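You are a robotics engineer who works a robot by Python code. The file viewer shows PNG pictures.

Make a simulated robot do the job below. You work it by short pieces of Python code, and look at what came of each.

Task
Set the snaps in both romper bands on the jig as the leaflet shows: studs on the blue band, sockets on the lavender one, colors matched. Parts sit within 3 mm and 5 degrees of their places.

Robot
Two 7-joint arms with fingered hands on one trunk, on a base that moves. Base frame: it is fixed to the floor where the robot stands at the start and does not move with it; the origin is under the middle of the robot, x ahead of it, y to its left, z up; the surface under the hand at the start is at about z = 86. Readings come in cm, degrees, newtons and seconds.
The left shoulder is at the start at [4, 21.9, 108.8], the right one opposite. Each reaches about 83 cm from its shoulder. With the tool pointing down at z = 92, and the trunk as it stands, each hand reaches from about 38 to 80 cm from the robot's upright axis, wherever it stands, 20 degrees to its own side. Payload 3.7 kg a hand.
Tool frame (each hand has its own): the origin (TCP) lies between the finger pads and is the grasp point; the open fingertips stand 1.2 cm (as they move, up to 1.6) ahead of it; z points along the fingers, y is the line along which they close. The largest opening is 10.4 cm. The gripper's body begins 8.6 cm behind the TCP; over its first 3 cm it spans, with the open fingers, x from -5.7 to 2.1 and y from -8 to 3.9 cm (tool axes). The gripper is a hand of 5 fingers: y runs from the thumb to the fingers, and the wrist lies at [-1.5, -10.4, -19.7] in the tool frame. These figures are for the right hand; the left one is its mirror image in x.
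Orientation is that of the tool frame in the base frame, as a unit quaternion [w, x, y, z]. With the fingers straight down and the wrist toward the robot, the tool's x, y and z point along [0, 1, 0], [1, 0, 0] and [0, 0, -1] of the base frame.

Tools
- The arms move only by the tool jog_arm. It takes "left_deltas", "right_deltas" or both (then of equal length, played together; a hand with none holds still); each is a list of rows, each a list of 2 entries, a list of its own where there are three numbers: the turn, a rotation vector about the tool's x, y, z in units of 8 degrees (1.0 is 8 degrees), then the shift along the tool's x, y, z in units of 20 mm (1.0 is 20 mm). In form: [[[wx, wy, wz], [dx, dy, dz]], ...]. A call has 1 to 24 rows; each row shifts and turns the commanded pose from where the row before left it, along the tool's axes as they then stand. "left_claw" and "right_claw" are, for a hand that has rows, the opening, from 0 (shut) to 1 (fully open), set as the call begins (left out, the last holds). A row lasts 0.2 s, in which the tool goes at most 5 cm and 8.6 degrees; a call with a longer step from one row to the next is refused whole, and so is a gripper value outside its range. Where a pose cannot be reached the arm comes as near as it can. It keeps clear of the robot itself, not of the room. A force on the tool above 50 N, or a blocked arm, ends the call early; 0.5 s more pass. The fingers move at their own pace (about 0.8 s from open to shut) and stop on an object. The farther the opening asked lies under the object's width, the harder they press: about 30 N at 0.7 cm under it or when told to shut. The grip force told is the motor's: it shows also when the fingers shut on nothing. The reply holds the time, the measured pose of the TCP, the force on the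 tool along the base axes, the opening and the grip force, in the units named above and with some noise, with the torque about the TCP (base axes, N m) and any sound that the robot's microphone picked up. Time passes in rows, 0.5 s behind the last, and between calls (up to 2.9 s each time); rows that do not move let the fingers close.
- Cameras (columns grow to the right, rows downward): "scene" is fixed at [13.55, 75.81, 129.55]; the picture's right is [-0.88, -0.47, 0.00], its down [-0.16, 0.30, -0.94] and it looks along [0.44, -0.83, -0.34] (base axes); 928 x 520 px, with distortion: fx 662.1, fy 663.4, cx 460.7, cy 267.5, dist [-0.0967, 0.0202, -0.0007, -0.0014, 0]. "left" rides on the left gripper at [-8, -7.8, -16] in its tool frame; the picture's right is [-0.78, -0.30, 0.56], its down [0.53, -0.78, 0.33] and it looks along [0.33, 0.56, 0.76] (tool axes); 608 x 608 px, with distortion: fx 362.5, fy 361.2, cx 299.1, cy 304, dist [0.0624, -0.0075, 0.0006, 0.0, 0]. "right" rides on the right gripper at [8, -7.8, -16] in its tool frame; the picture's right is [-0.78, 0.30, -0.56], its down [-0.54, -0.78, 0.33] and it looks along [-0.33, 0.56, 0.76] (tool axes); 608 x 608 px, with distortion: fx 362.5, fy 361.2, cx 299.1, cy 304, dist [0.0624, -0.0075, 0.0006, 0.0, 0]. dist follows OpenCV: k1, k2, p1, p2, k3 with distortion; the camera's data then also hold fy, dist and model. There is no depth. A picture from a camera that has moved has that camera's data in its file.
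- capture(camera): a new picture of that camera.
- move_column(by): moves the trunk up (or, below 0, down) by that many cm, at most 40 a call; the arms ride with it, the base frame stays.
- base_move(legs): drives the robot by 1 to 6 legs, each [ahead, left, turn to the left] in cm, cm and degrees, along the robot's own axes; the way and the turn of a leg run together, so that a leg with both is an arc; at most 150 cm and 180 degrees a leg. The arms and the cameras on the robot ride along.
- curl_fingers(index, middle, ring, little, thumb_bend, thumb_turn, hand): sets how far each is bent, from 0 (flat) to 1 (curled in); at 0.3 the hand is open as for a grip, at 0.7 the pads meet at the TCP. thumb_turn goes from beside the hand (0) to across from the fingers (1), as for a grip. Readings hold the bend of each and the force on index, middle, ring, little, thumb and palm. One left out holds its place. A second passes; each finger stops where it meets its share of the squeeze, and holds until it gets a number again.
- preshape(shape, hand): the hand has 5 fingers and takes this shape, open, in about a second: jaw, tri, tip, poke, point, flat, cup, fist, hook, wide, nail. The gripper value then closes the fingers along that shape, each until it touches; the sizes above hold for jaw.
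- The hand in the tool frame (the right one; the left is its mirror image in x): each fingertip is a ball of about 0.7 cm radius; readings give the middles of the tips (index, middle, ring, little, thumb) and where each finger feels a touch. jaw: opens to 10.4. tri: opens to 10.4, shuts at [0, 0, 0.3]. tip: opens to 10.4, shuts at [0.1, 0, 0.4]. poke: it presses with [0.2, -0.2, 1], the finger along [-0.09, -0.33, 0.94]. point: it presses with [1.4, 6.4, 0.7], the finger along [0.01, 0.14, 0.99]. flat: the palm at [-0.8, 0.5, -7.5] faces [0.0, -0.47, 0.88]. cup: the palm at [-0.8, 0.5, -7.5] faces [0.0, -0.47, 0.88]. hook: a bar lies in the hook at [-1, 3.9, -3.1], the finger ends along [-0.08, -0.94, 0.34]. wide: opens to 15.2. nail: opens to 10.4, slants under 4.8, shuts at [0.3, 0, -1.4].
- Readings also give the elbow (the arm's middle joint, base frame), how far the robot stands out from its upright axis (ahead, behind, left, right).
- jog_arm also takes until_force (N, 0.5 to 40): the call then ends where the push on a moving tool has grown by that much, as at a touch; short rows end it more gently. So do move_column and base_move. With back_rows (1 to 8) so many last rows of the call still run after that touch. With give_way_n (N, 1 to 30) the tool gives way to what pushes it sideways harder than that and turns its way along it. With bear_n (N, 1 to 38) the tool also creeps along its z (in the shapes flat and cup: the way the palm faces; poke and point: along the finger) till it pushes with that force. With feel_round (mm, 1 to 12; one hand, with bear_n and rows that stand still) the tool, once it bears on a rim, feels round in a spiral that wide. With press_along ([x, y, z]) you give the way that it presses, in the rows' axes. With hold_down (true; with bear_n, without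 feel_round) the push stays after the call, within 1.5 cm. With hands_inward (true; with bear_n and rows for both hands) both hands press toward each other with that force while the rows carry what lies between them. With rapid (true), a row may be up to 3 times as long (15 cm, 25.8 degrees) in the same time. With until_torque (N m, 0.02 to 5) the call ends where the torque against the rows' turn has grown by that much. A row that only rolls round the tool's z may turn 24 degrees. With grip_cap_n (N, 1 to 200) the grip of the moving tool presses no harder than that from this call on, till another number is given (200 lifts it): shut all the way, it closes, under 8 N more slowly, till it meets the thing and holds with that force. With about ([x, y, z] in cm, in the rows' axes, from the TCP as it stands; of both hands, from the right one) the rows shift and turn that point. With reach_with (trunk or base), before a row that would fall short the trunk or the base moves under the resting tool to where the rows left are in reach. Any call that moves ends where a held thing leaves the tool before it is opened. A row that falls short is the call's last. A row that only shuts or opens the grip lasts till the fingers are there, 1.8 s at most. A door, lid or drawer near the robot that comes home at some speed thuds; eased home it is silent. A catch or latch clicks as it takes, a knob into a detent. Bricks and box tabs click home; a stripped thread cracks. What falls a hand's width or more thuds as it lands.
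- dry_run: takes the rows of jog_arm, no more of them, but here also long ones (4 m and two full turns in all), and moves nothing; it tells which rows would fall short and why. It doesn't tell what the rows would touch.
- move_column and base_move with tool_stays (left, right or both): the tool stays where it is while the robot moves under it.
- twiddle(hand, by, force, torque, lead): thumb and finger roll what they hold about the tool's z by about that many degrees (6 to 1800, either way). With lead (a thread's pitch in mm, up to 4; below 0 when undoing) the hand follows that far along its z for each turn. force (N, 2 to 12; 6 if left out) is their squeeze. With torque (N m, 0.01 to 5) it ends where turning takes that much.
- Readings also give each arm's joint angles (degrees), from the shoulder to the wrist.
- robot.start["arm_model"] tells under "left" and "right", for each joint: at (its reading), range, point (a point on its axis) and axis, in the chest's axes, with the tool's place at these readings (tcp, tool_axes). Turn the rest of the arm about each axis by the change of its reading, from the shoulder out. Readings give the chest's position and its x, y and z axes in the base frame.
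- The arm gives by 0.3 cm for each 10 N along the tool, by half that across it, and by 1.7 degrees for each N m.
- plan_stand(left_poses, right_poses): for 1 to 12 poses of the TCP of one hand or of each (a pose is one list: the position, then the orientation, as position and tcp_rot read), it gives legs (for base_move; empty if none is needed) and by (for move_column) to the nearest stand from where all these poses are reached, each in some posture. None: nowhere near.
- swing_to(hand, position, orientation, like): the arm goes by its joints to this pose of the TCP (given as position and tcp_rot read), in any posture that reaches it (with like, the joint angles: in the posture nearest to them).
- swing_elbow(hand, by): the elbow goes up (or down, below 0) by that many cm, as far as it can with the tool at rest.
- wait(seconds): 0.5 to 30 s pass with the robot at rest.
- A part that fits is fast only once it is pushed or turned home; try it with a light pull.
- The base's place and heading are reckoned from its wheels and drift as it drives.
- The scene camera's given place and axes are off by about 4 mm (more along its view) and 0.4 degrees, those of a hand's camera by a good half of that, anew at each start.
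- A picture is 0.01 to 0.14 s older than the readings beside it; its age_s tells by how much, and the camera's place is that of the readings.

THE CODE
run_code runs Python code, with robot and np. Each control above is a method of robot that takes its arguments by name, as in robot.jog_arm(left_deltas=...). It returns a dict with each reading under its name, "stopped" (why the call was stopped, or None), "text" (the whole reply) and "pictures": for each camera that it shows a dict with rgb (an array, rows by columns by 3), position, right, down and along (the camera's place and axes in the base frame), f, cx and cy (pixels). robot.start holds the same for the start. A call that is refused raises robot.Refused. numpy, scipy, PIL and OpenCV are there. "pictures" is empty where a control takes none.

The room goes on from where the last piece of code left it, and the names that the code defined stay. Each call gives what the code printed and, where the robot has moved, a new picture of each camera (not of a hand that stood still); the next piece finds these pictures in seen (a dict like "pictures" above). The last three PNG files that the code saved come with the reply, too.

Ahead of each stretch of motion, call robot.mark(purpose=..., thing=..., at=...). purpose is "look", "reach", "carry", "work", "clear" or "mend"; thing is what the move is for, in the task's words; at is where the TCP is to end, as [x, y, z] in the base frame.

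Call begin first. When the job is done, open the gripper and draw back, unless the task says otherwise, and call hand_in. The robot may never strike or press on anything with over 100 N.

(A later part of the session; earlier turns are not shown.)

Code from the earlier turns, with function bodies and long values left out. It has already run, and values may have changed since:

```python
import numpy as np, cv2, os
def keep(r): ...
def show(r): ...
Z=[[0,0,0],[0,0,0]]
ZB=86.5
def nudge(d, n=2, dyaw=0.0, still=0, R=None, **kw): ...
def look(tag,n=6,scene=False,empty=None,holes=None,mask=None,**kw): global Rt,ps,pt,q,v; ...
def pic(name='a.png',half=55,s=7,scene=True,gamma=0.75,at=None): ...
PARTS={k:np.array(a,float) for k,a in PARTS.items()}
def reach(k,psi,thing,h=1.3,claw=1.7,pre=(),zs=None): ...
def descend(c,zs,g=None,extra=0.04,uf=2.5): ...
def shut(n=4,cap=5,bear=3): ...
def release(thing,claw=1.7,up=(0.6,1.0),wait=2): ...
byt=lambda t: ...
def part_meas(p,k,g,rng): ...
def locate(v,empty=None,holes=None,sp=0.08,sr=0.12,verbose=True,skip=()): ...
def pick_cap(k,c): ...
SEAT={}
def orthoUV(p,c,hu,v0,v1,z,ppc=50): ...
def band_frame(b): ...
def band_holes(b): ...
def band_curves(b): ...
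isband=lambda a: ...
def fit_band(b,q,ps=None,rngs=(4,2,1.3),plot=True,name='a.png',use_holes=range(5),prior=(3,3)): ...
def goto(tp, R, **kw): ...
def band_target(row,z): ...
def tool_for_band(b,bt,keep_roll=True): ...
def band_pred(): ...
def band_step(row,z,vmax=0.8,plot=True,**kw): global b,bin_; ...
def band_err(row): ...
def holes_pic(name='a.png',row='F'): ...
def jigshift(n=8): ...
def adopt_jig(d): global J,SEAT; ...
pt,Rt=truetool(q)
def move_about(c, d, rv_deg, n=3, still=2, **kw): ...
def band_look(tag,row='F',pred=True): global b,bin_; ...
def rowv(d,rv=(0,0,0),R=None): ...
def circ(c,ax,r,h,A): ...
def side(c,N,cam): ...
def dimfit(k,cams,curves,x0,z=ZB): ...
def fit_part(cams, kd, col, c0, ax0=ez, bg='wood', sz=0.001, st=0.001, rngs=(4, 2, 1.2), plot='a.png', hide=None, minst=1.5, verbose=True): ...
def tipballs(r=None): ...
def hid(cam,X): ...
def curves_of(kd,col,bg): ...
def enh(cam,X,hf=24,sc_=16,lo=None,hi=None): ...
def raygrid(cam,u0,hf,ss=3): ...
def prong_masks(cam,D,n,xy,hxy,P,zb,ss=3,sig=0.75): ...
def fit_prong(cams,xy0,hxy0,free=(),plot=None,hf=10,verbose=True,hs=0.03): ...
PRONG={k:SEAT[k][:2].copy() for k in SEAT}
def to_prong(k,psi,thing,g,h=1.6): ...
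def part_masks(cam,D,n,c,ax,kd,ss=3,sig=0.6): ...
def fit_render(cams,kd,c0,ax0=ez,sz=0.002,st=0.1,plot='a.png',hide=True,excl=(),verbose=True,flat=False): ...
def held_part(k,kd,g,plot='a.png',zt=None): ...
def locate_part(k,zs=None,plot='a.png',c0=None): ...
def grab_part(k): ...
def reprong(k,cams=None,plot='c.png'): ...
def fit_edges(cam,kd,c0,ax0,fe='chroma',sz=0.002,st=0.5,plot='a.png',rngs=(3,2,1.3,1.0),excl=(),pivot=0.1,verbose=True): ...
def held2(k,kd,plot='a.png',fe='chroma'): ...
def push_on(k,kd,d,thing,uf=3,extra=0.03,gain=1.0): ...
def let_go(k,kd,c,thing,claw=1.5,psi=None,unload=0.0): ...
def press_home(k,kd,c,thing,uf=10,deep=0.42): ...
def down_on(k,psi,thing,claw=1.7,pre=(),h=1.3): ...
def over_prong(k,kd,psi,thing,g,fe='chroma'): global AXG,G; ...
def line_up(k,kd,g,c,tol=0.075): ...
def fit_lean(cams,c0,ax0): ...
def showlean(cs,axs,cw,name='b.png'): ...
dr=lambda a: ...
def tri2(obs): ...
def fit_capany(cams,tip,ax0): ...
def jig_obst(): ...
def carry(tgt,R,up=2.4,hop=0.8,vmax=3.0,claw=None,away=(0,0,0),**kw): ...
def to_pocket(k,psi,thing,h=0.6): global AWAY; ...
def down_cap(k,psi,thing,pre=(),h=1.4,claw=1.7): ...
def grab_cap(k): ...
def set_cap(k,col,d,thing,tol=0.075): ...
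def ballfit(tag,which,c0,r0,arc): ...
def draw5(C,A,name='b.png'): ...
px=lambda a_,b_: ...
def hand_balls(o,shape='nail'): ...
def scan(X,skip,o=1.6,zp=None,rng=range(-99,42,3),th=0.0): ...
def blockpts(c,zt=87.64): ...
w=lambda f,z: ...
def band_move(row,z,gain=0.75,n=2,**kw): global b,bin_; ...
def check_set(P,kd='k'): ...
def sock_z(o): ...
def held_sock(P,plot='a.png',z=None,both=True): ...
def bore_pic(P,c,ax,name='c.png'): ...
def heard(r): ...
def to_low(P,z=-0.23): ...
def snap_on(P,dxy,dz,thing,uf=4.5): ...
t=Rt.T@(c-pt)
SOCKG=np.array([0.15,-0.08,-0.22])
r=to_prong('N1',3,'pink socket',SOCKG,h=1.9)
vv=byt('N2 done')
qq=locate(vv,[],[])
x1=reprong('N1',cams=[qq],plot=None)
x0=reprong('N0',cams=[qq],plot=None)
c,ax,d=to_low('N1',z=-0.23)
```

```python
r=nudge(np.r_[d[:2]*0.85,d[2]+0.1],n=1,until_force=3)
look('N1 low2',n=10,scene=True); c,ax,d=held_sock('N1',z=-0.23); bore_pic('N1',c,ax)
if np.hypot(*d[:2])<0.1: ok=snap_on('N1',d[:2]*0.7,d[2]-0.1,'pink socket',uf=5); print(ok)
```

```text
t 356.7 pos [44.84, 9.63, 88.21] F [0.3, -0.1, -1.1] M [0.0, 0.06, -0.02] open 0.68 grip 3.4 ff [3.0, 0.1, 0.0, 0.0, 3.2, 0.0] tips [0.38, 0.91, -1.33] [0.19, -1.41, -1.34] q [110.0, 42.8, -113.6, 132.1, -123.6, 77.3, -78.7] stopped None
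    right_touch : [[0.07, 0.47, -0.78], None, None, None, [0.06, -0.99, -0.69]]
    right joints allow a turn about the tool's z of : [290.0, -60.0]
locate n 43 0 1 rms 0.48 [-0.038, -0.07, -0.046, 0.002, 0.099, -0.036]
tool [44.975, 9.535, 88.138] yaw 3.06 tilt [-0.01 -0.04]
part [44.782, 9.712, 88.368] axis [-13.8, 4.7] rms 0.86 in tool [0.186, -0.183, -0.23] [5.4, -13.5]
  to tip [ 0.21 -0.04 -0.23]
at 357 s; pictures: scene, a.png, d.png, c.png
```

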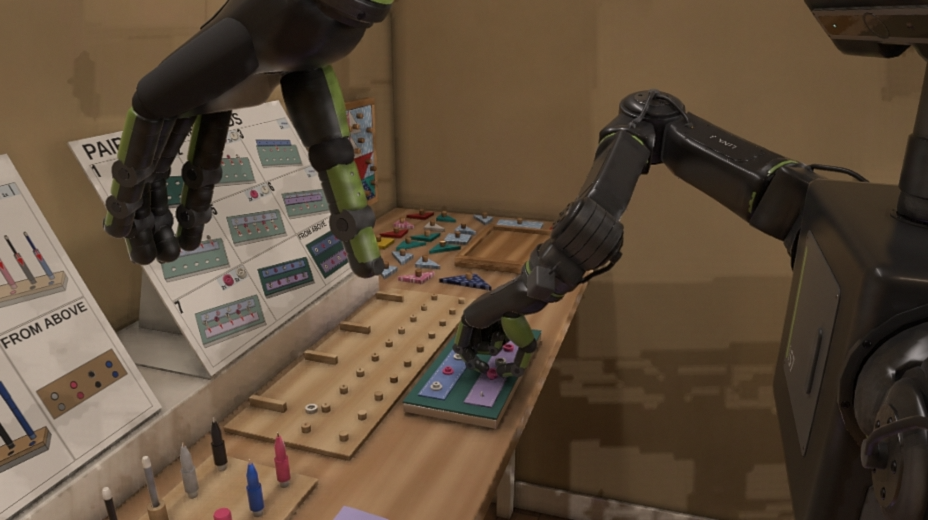

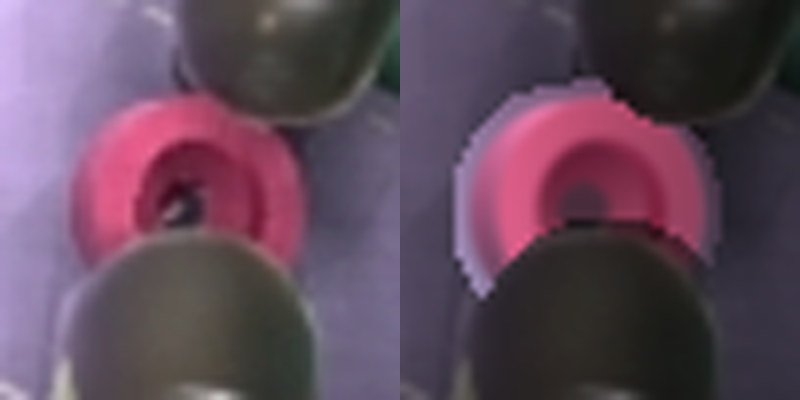

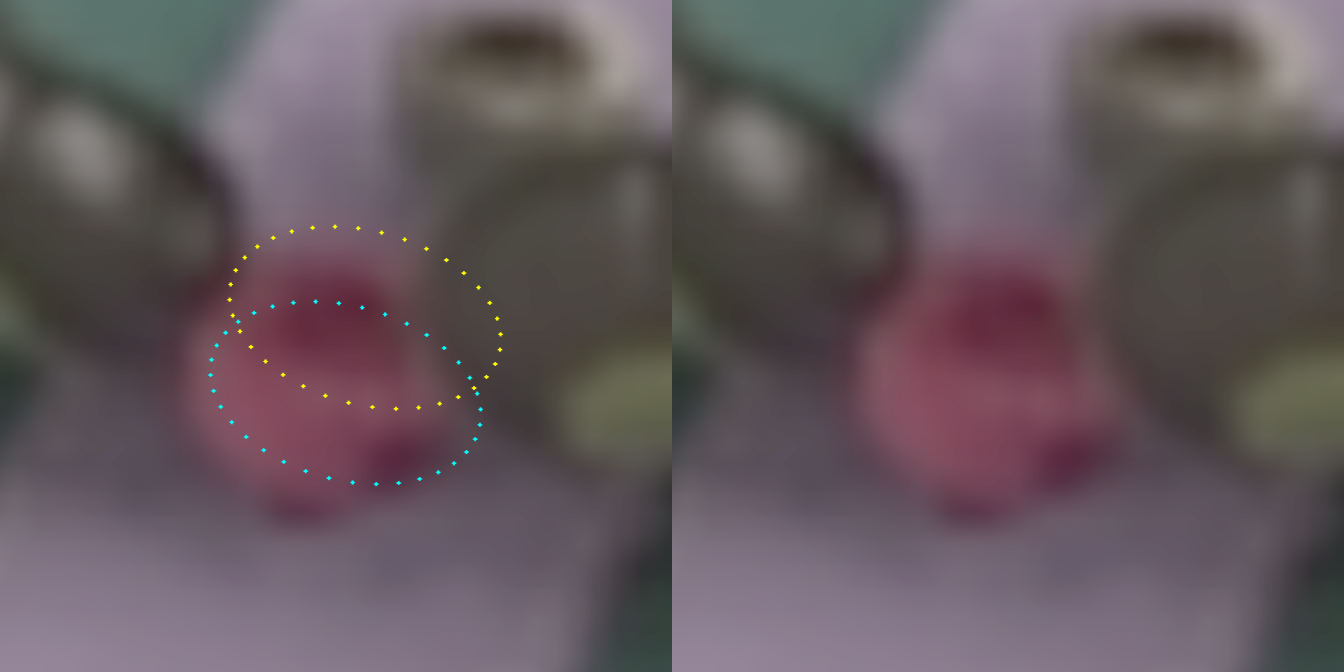

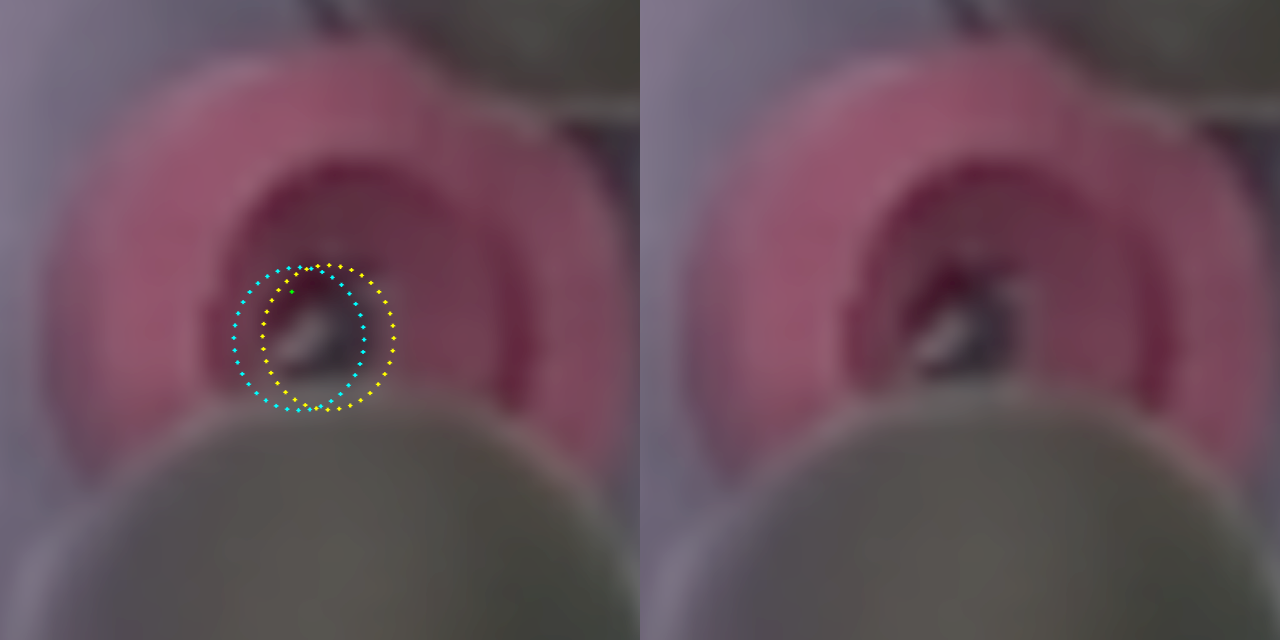

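```python
robot.mark(purpose='work',thing='pink socket',at=[float(a) for a in pt+[0.13,0.035,-0.55]])
r=keep(robot.jog_arm(right_deltas=[rowv([0.13,0.035,0]),rowv([0,0,-0.2]),rowv([0,0,-0.2]),rowv([0,0,-0.17]),rowv([0,0,-0.15])],until_force=4.5)); show(r)
if any('snap' in h for h in heard(r)):
    r=release('pink socket',claw=1.9,up=(0.6,0.8),wait=1); c,ax=check_set('N1')
else:
    look('N1 down',n=10,scene=True); c,ax,d=held_sock('N1',z=-0.12); bore_pic('N1',c,ax)
```

```text
t 358.6 pos [45.15, 9.53, 87.56] F [0.4, -0.1, -1.0] M [0.03, 0.0, -0.07] open 0.77 grip 3.5 ff [3.6, 0.1, 0.1, 0.0, 4.1, 0.0] tips [0.3, 0.98, -1.34] [0.24, -1.31, -1.52] q [109.1, 42.7, -113.9, 131.9, -124.6, 77.1, -78.4] stopped stopped in row 5 (right hand): the force on the tool changed by as much as was asked; the commanded pose now lies on the row's line, as far along as the tool got
    right_touch : [[0.12, 0.53, -0.76], None, None, None, [-0.01, -0.78, -0.79]]
    right joints allow a turn about the tool's z of : [290.0, -60.0]
    stopped in row 5 (right hand) : the force on the tool changed by as much as was asked; the commanded pose now lies on the row's line, as far along as the tool got
locate n 42 0 1 rms 0.46 [0.05, -0.019, -0.078, -0.01, 0.065, -0.063]
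tool [45.079, 9.569, 87.543] yaw 3.08 tilt [-0.03  0.03]
part [45.066, 9.655, 87.664] axis [-8.1, 5.7] rms 0.84 in tool [0.087, -0.009, -0.12] [6.2, -7.9]
  to tip [-0.07  0.02  0.48]
at 359 s; pictures: scene, right, a.png, d.png, c.png
```

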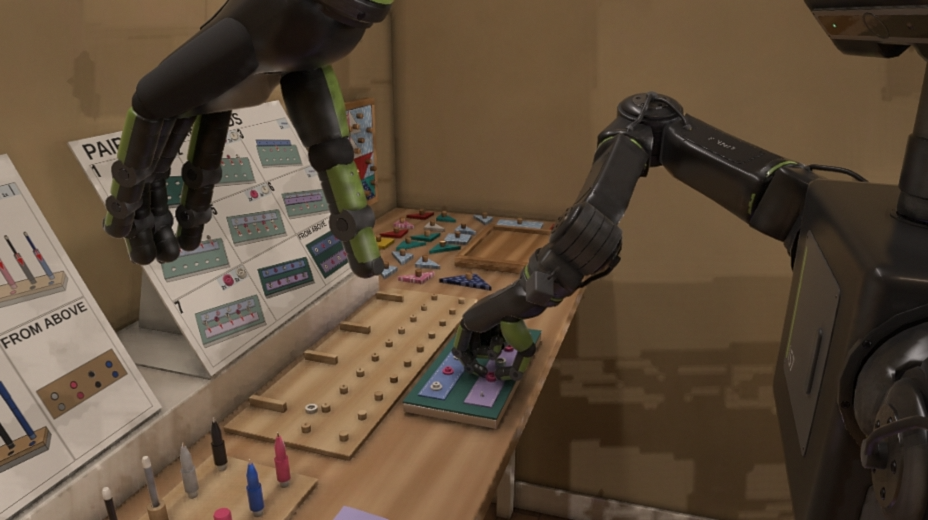

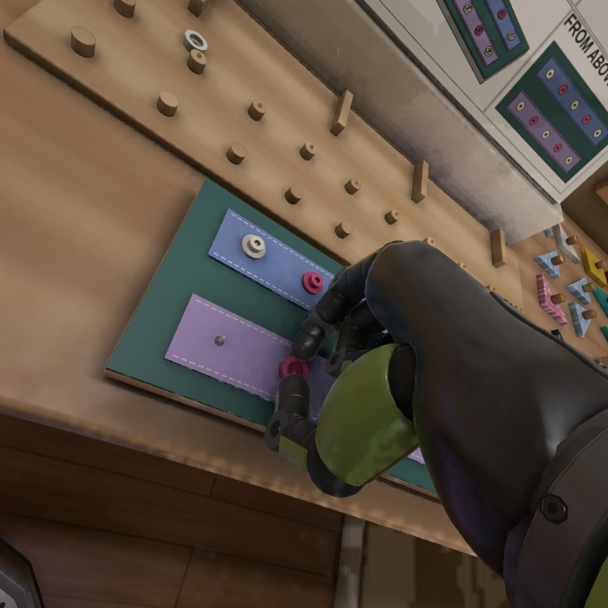

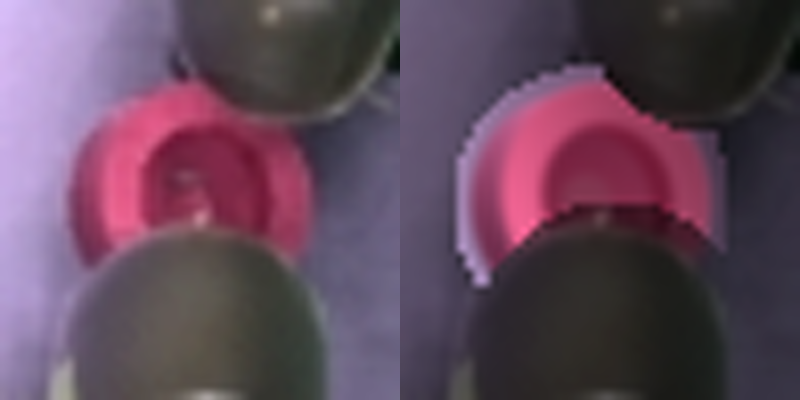

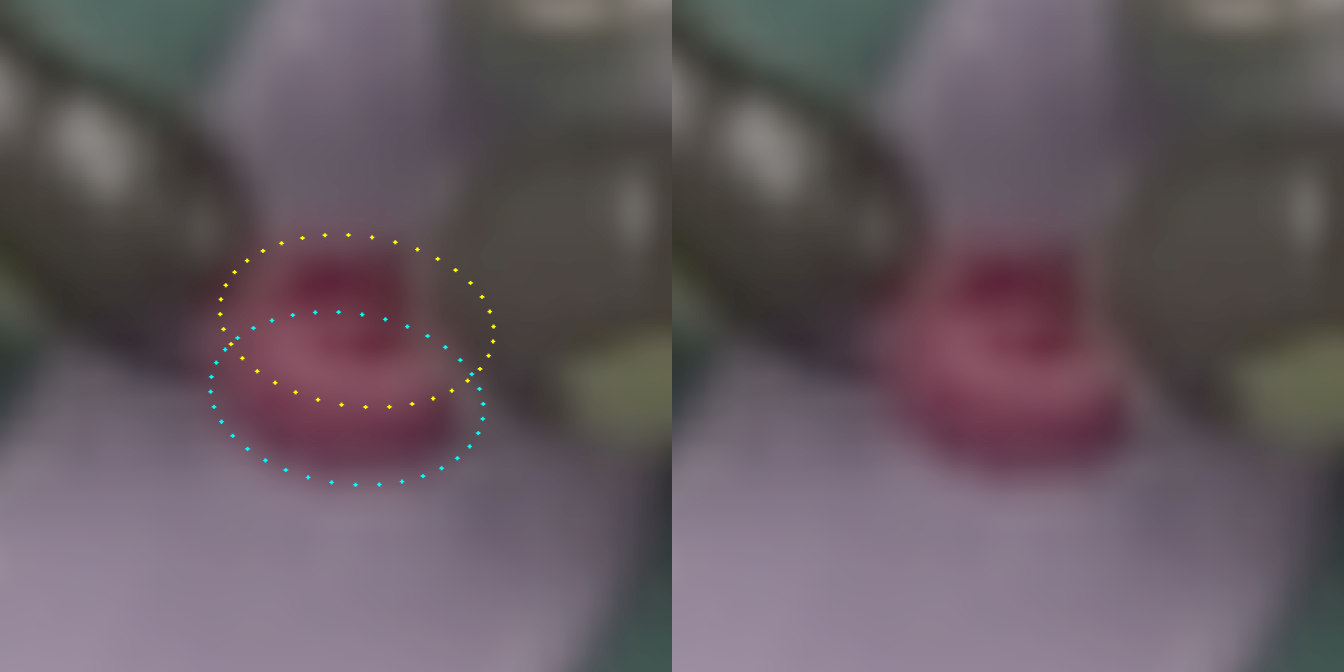

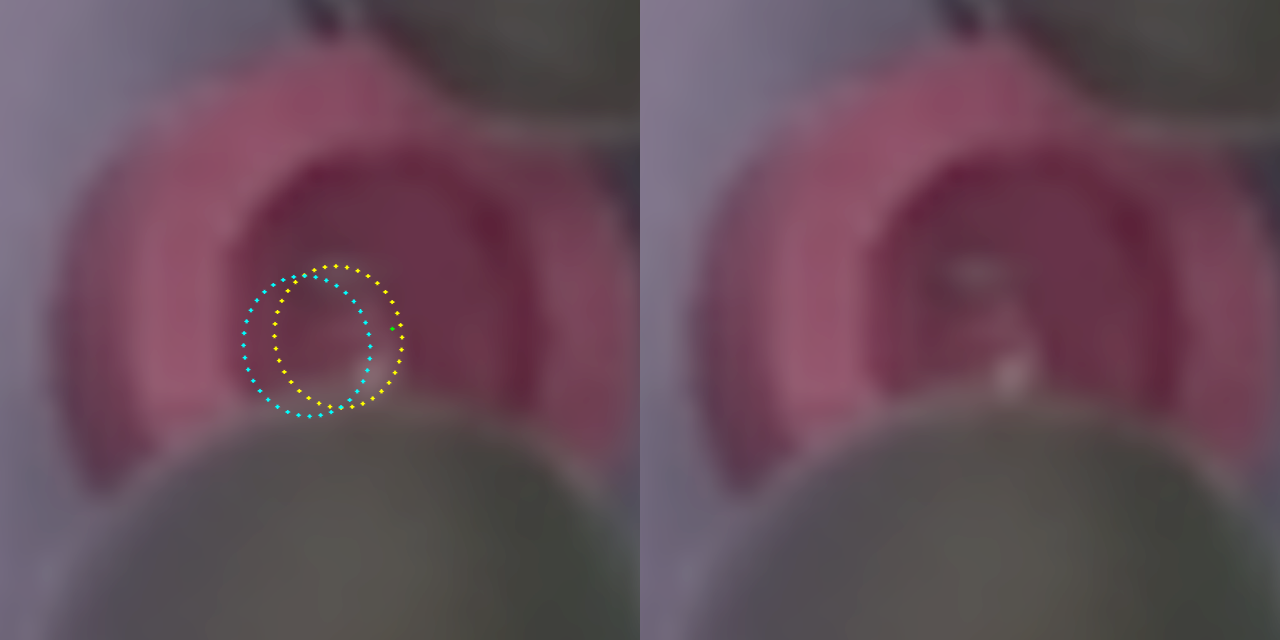

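```python
r=keep(robot.jog_arm(right_deltas=[rowv([0,-0.03,-0.13]),rowv([0,-0.02,-0.12]),rowv([0,0,-0.1])],until_force=7)); show(r)
if any('snap' in h for h in heard(r)):
    r=release('pink socket',claw=1.9,up=(0.7,0.8),wait=1); check_set('N1')
else:
    look('N1 down2',n=10,scene=True); c,ax,d=held_sock('N1',z=-0.2); bore_pic('N1',c,ax)
```

```text
t 359.9 pos [45.19, 9.6, 87.46] F [-0.2, -0.2, 2.2] M [0.01, 0.0, -0.01] open 0.83 grip 2.5 ff [4.2, 0.0, 0.0, 0.0, 5.1, 0.1] tips [0.24, 1.16, -1.33] [0.19, -1.32, -1.57] q [108.9, 42.7, -114.0, 131.7, -125.1, 77.0, -78.3] stopped None
    right_touch : [[0.2, 0.57, -0.88], None, None, None, [0.13, -0.83, -0.94]]
    right joints allow a turn about the tool's z of : [290.0, -60.0]
locate n 41 0 1 rms 0.52 [-0.059, -0.007, 0.018, 0.038, 0.008, -0.081]
tool [45.153, 9.547, 87.32] yaw 3.1 tilt [0.18 0.18]
part [45.122, 9.665, 87.52] axis [-0.1, 1.7] rms 1.08 in tool [0.12, -0.023, -0.2] [1.9, 0.2]
  to tip [-0.12  0.01  0.62]
at 360 s; pictures: scene, a.png, d.png, c.png
```

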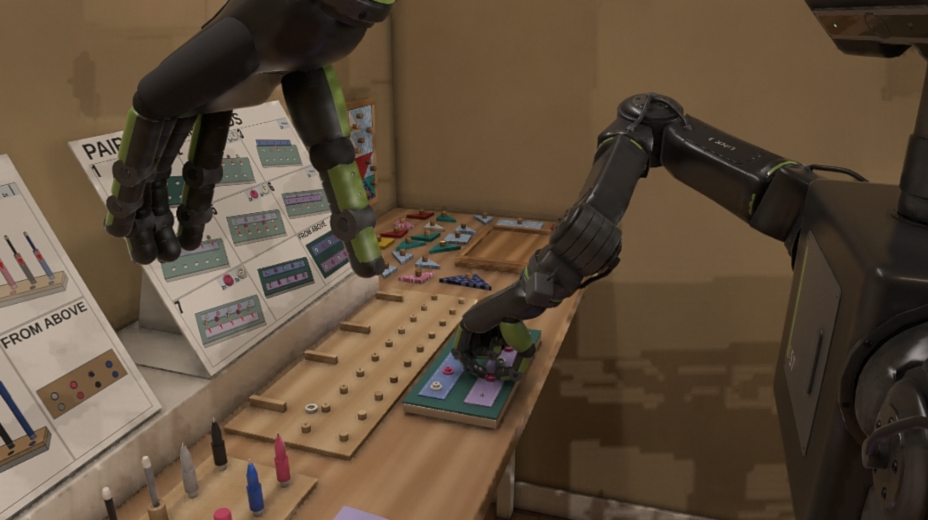

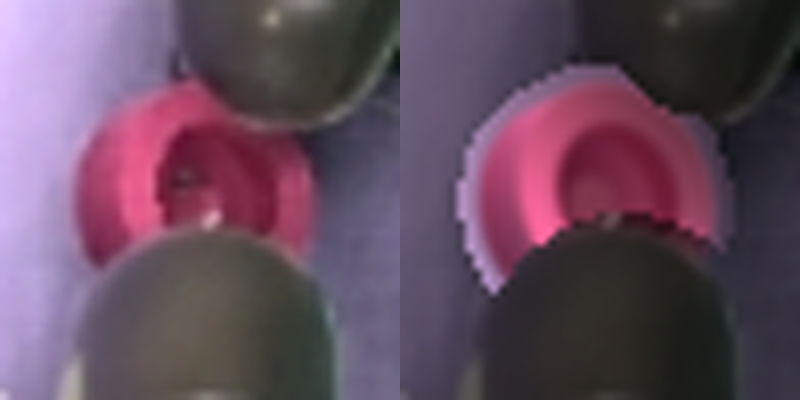

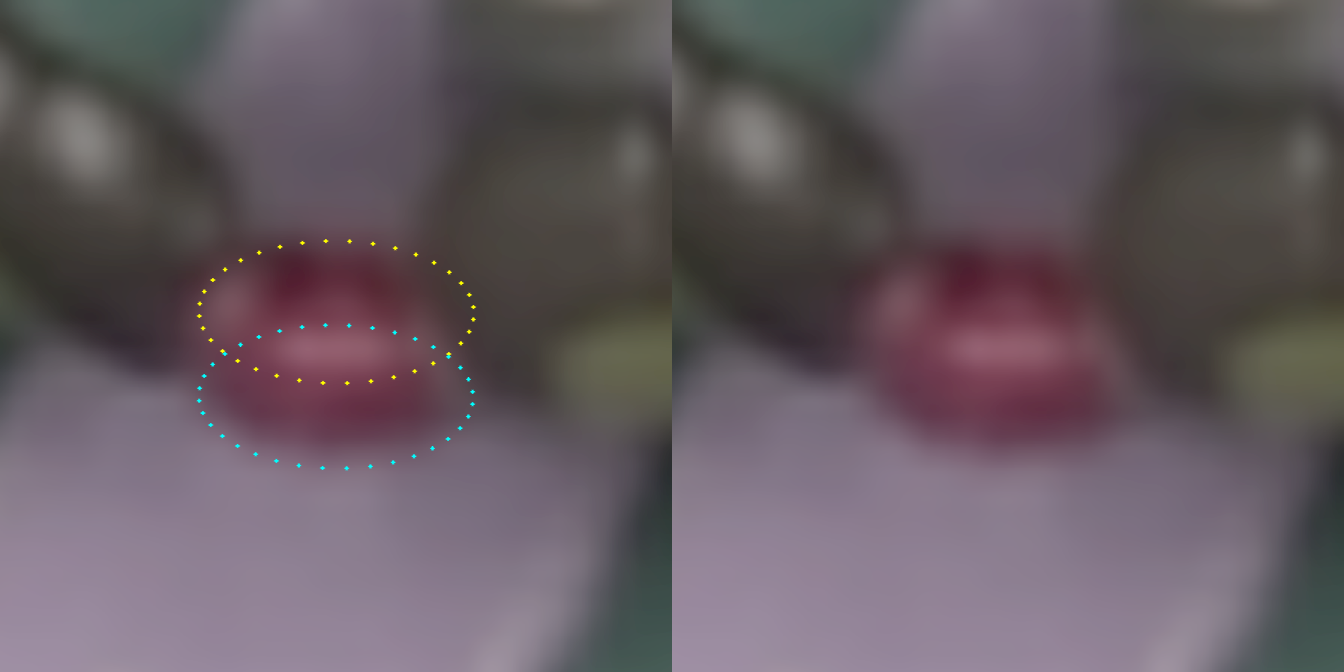

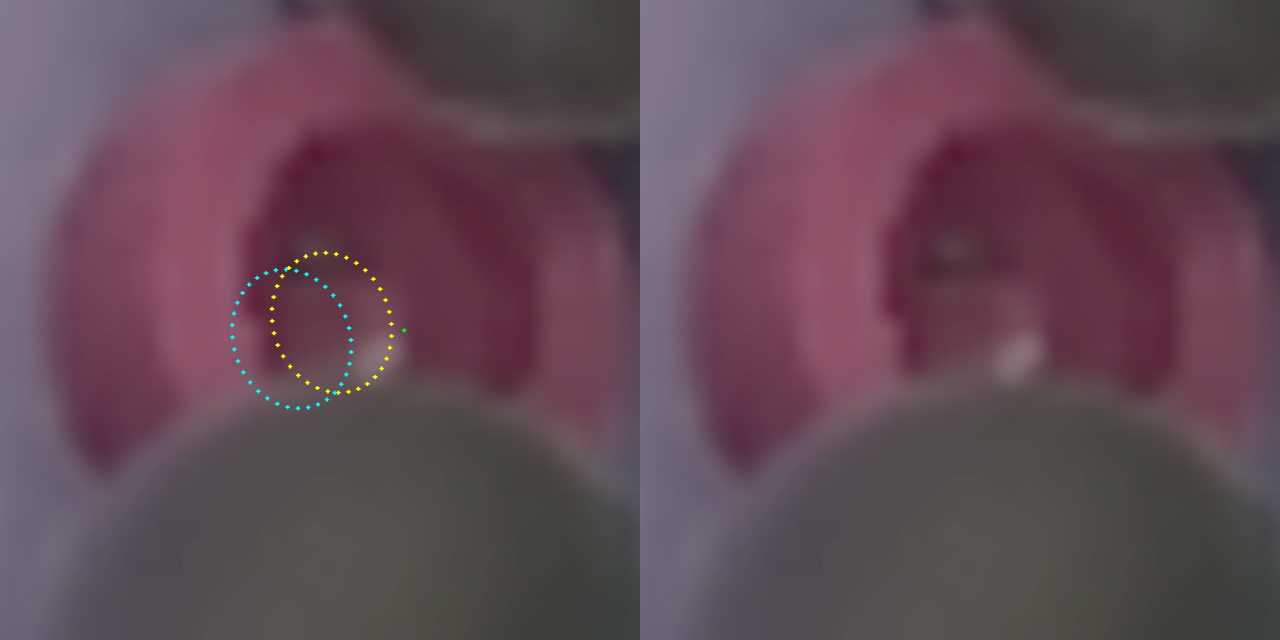

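```python
r=keep(robot.jog_arm(right_deltas=[Z,rowv([0,0,-0.11]),rowv([0,0,-0.09])],grip_cap_n=7,until_force=7)); show(r)
if any('snap' in h for h in heard(r)):
    r=release('pink socket',claw=1.9,up=(0.7,0.9),wait=1); check_set('N1')
else:
    look('N1 down3',n=10,scene=True); c,ax,d=held_sock('N1',z=-0.35); bore_pic('N1',c,ax)
```

```text
t 360.9 pos [45.15, 9.6, 87.44] F [0.3, -1.1, 5.6] M [0.02, 0.0, 0.0] open 0.82 grip 7.0 ff [7.9, 0.0, 0.0, 0.1, 9.3, 0.0] tips [0.24, 1.16, -1.33] [0.19, -1.32, -1.57] q [108.8, 42.7, -114.0, 131.9, -125.2, 77.1, -78.2] stopped None
    right_touch : [[0.0, 0.65, -0.81], None, None, None, [0.12, -0.76, -0.88]]
    right joints allow a turn about the tool's z of : [290.0, -60.0]
    heard : snap
t 363.6 pos [45.15, 9.42, 88.61] F [-0.7, -1.0, 0.0] M [-0.01, -0.03, 0.0] open 1.96 grip 0.0 ff [0.1, 0.0, 0.0, 0.0, 0.1, 0.0] tips [0.28, 1.69, -1.33] [0.22, -1.69, -1.58] q [110.5, 43.1, -112.8, 131.8, -122.5, 77.6, -79.7] stopped None
    right joints allow a turn about the tool's z of : [290.0, -60.0]
locate n 45 0 1 rms 0.72 [-0.027, 0.049, -0.03, 0.045, 0.043, -0.009]
tool [45.167, 9.518, 88.619] yaw 3.06 tilt [0.1  0.11]
part [44.977, 9.7, 87.626] axis [-0.3, 0.4] rms 0.65 in tool [0.19, -0.182, 0.993] [0.5, -0.2]
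from pocket [-0.03  0.05  0.28] over band 0.034
at 364 s; pictures: scene, right, a.png, b.png
```

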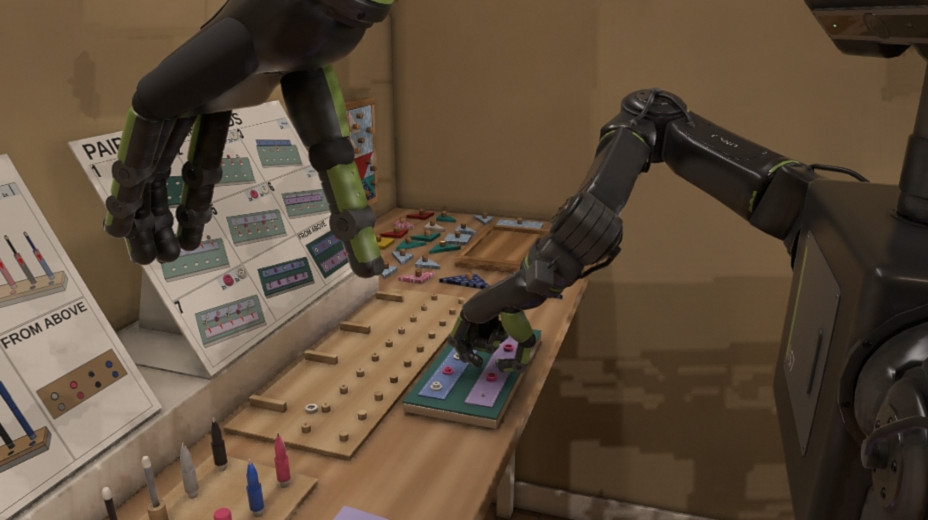

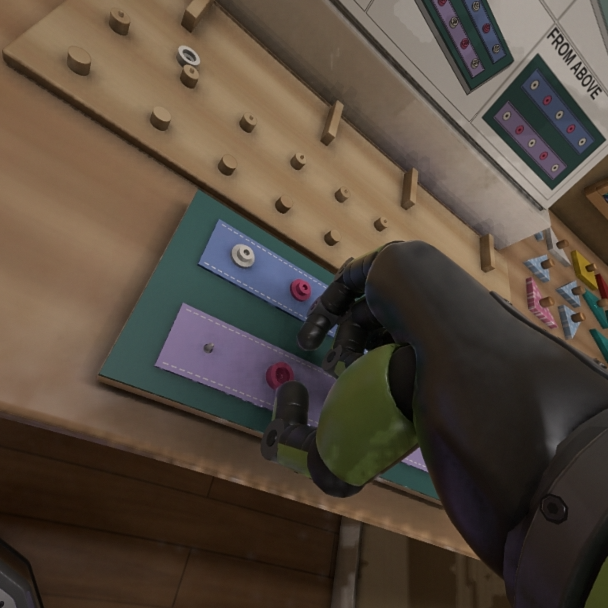

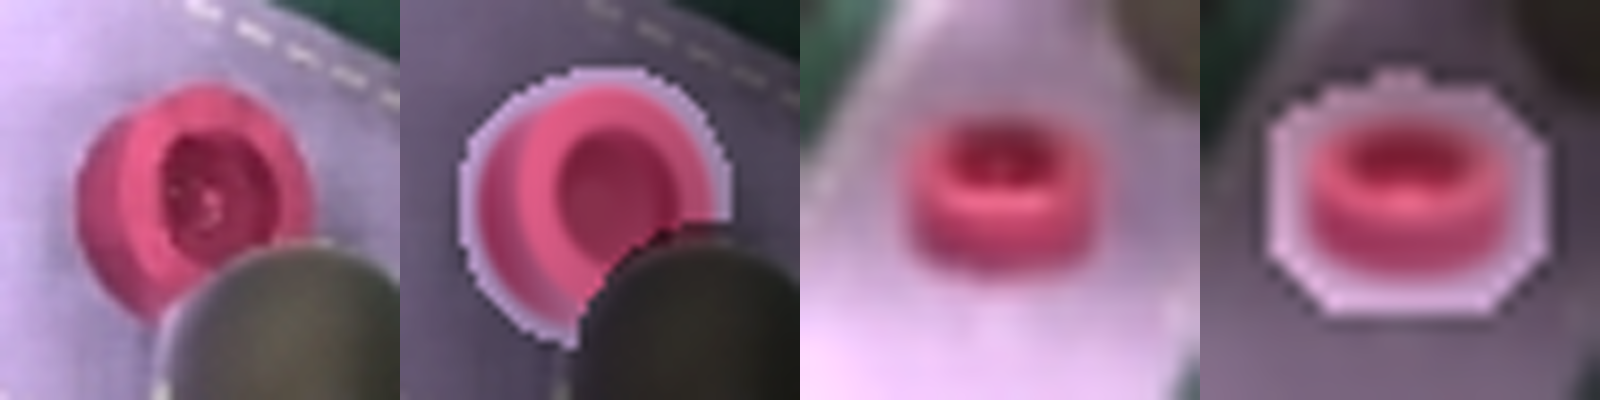

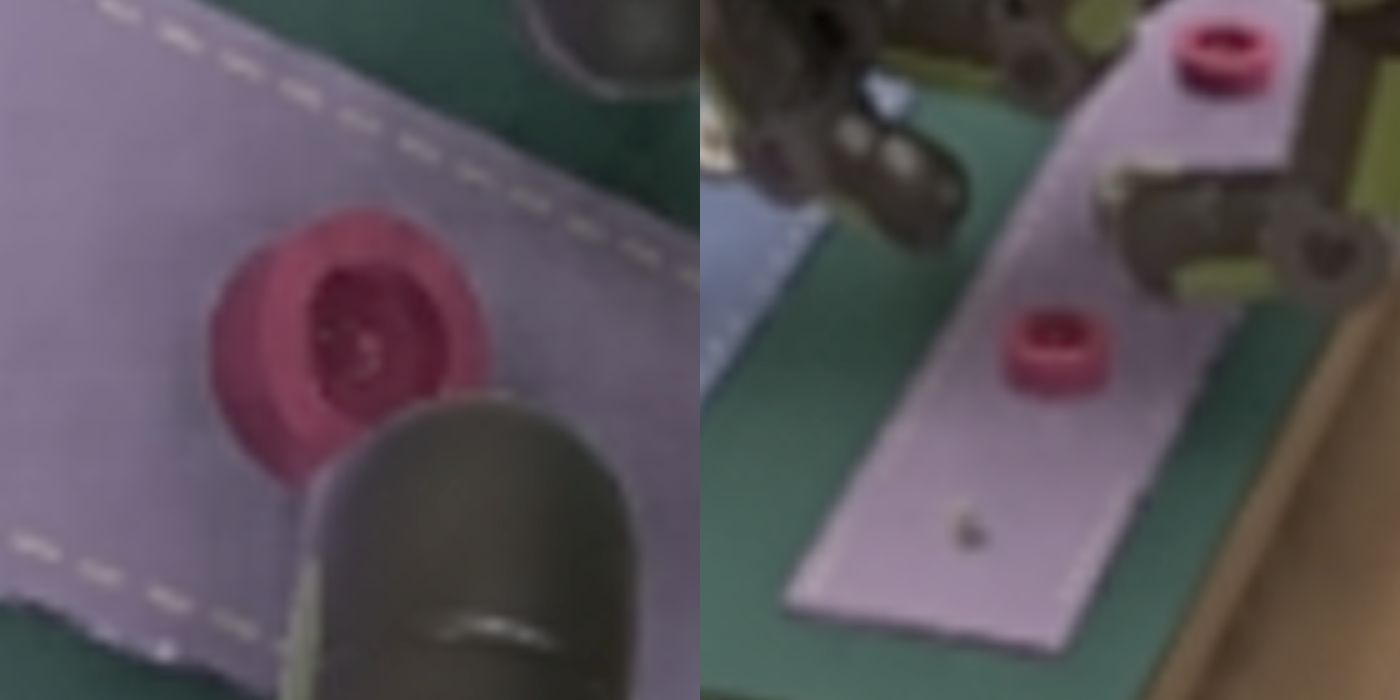

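```python
PRONG['N0']=0.5*(PRONG['N0']+reprong('N0',plot=None))
print(scan(PARTS['kw0'],['kw0'],1.95,rng=range(-45,0,3),th=0.0))
GRIP=np.array([0.22,-0.08,-0.46])
r=reach('kw0',-28,'white socket',claw=1.95,h=1.55); look('kw0 above',skip=['kw0']); c=locate_part('kw0',plot='c.png'); print(c[:2]-PARTS['kw0'])
if np.linalg.norm(c[:2]-PARTS['kw0'])<0.25:
    r=descend(c,ZB,extra=0.0,uf=3); look('kw0 down',skip=['kw0']); c=locate_part('kw0')
pic('b.png')
```

```text
prong [44.247, 13.793] hole [44.213, 13.764] rel [0.034, 0.029] {} rms 0.57
   prong - pocket [-0.07 -0.  ]
-39:0.10(f0) -36:0.29(f0) -33:0.48(f0) -30:0.47(f1) -27:0.39(f1) -24:0.31(f1) -21:0.23(f1) -18:0.15(f1) -15:0.06(f1)
t 365.7 pos [61.31, 24.69, 87.69] F [-0.6, 0.4, 0.0] M [0.03, 0.04, 0.01] open 1.96 grip 0.0 ff [0.1, 0.0, 0.0, 0.0, 0.0, 0.0] tips [0.28, 1.69, -1.33] [0.22, -1.69, -1.58] q [99.0, 0.7, -107.6, 64.4, -110.8, 85.4, -77.1] stopped None
    right joints allow a turn about the tool's z of : [40.0, -80.0]
locate n 4 0 0 rms 0.19 [-0.028, -0.005, 0.015, -0.017, 0.021, -0.026]
tool [61.381, 24.809, 87.518] yaw -28.12 tilt [-0.11 -0.16]
part [61.403, 24.675, 86.5] axis [0.0, -0.0] rms 0.87 in tool [-0.104, 0.083, 1.019] [-0.2, -0.0]
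[-0.07 -0.1 ]
move [-0.01 -0.37 -1.48]
t 366.7 pos [61.48, 24.25, 86.04] F [-0.2, -0.2, -0.2] M [-0.01, 0.01, 0.02] open 1.96 grip 0.0 ff [0.2, 0.0, 0.1, 0.0, 0.0, 0.0] tips [0.28, 1.69, -1.33] [0.22, -1.69, -1.58] q [97.7, 1.4, -108.6, 65.2, -111.9, 84.1, -75.9] stopped None
    right joints allow a turn about the tool's z of : [40.0, -80.0]
locate n 0 0 0 rms 0.00 [0.0, 0.0, 0.0, 0.0, 0.0, 0.0]
tool [61.423, 24.394, 86.095] yaw -28.19 tilt [ 0.09 -0.22]
part [61.378, 24.848, 86.5] axis [0.0, 0.0] rms 0.57 in tool [0.378, -0.253, -0.407] [-0.1, 0.2]
at 367 s; pictures: scene, right, c.png, a.png, b.png
```

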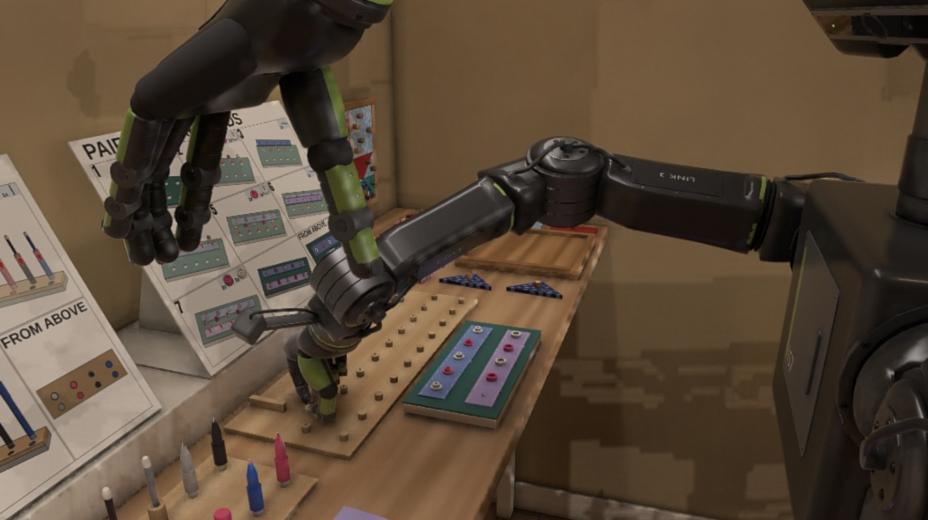

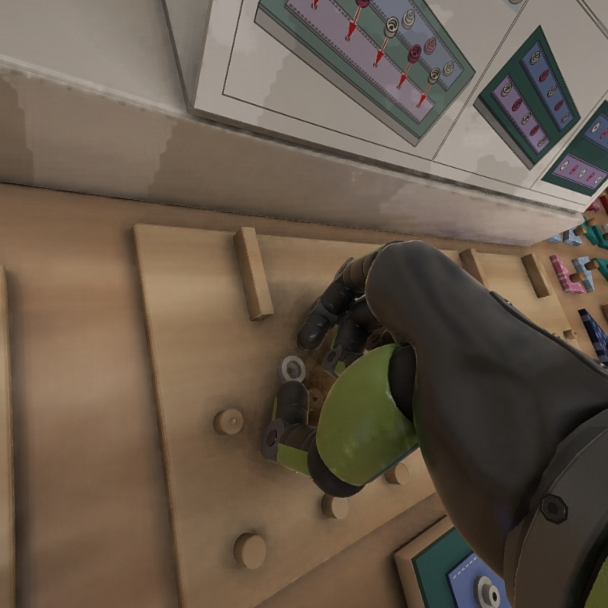

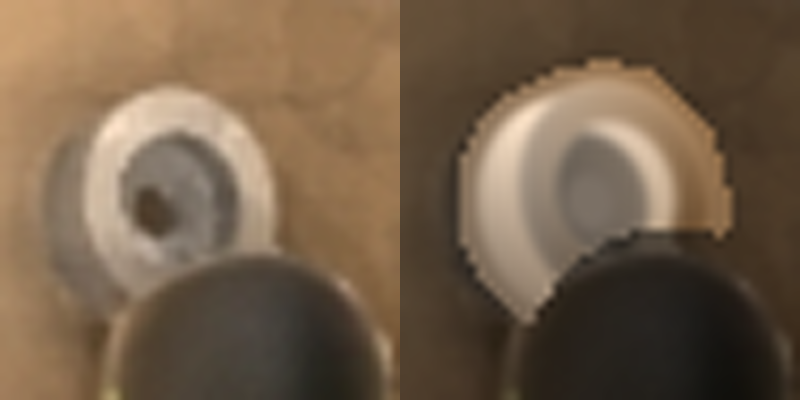

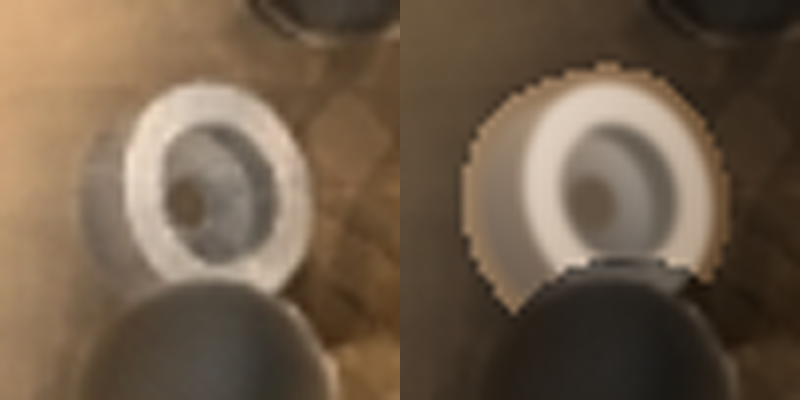

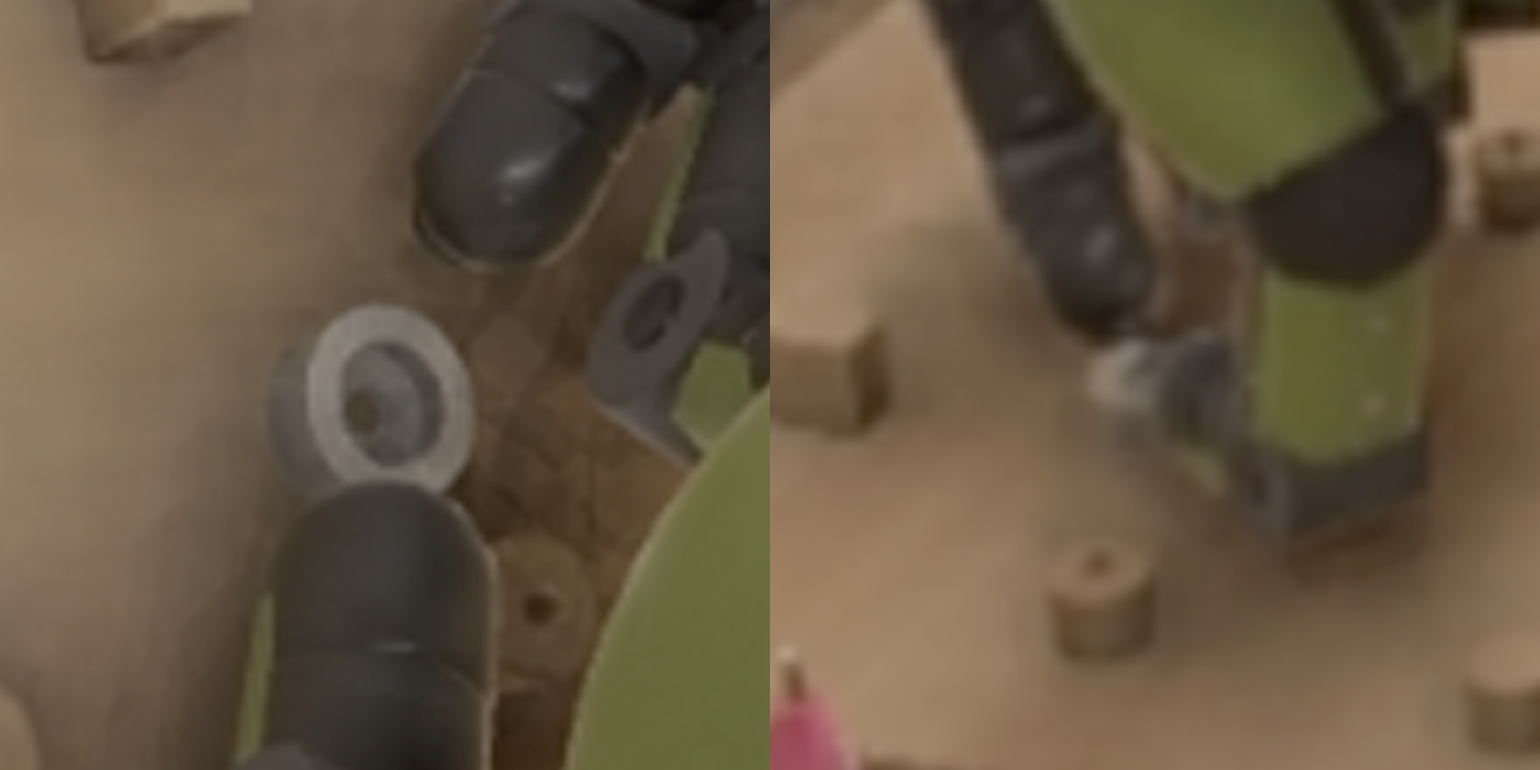

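```python
r=nudge((0.14*Rt[:,0]-0.14*Rt[:,1])*[1,1,0],n=1,until_force=3)
look('kw0 down2',skip=['kw0']); c=locate_part('kw0',c0=c); t=Rt.T@(c-pt)
if 0.1<t[0]<0.31 and abs(t[1]+0.08)<0.25:
    r=shut(cap=3); look('kw0 shut',skip=['kw0']); c=locate_part('kw0',c0=np.r_[(pt+Rt@np.array([0.22,-0.07,-0.45]))[:2],ZB])
pic('b.png')
```

```text
t 367.3 pos [61.34, 24.42, 86.15] F [0.2, 0.5, -0.2] M [0.0, -0.01, 0.01] open 1.96 grip 0.0 ff [0.2, 0.0, 0.0, 0.0, 0.1, 0.0] tips [0.28, 1.69, -1.33] [0.22, -1.69, -1.58] q [97.6, 0.9, -108.5, 64.9, -111.9, 84.2, -75.9] stopped None
    right joints allow a turn about the tool's z of : [40.0, -80.0]
locate n 0 0 0 rms 0.00 [0.0, 0.0, 0.0, 0.0, 0.0, 0.0]
tool [61.294, 24.556, 86.065] yaw -28.15 tilt [-0.04 -0.14]
part [61.354, 24.758, 86.5] axis [0.0, 0.0] rms 0.59 in tool [0.205, -0.042, -0.436] [-0.1, 0.0]
t 369.3 pos [61.41, 24.62, 86.07] F [-0.7, 0.8, 2.0] M [0.0, -0.02, -0.01] open 1.0 grip 3.4 ff [3.3, 0.0, 0.1, 0.1, 2.7, 0.0] tips [0.27, 1.1, -1.4] [0.16, -1.32, -1.45] q [97.5, 1.0, -108.6, 64.8, -112.0, 84.1, -75.9] stopped None
    right_mean force : [0.01, 0.6, 2.86]
    right_touch : [[0.53, 0.92, -1.12], None, None, None, [0.19, -0.85, -1.3]]
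    right joints allow a turn about the tool's z of : [40.0, -80.0]
locate n 0 0 0 rms 0.00 [0.0, 0.0, 0.0, 0.0, 0.0, 0.0]
tool [61.421, 24.481, 85.922] yaw -28.14 tilt [ 0.09 -0.2 ]
part [61.455, 24.815, 86.5] axis [0.0, -0.0] rms 0.65 in tool [0.31, -0.126, -0.579] [-0.1, 0.2]
at 369 s; pictures: scene, right, a.png, b.png
```

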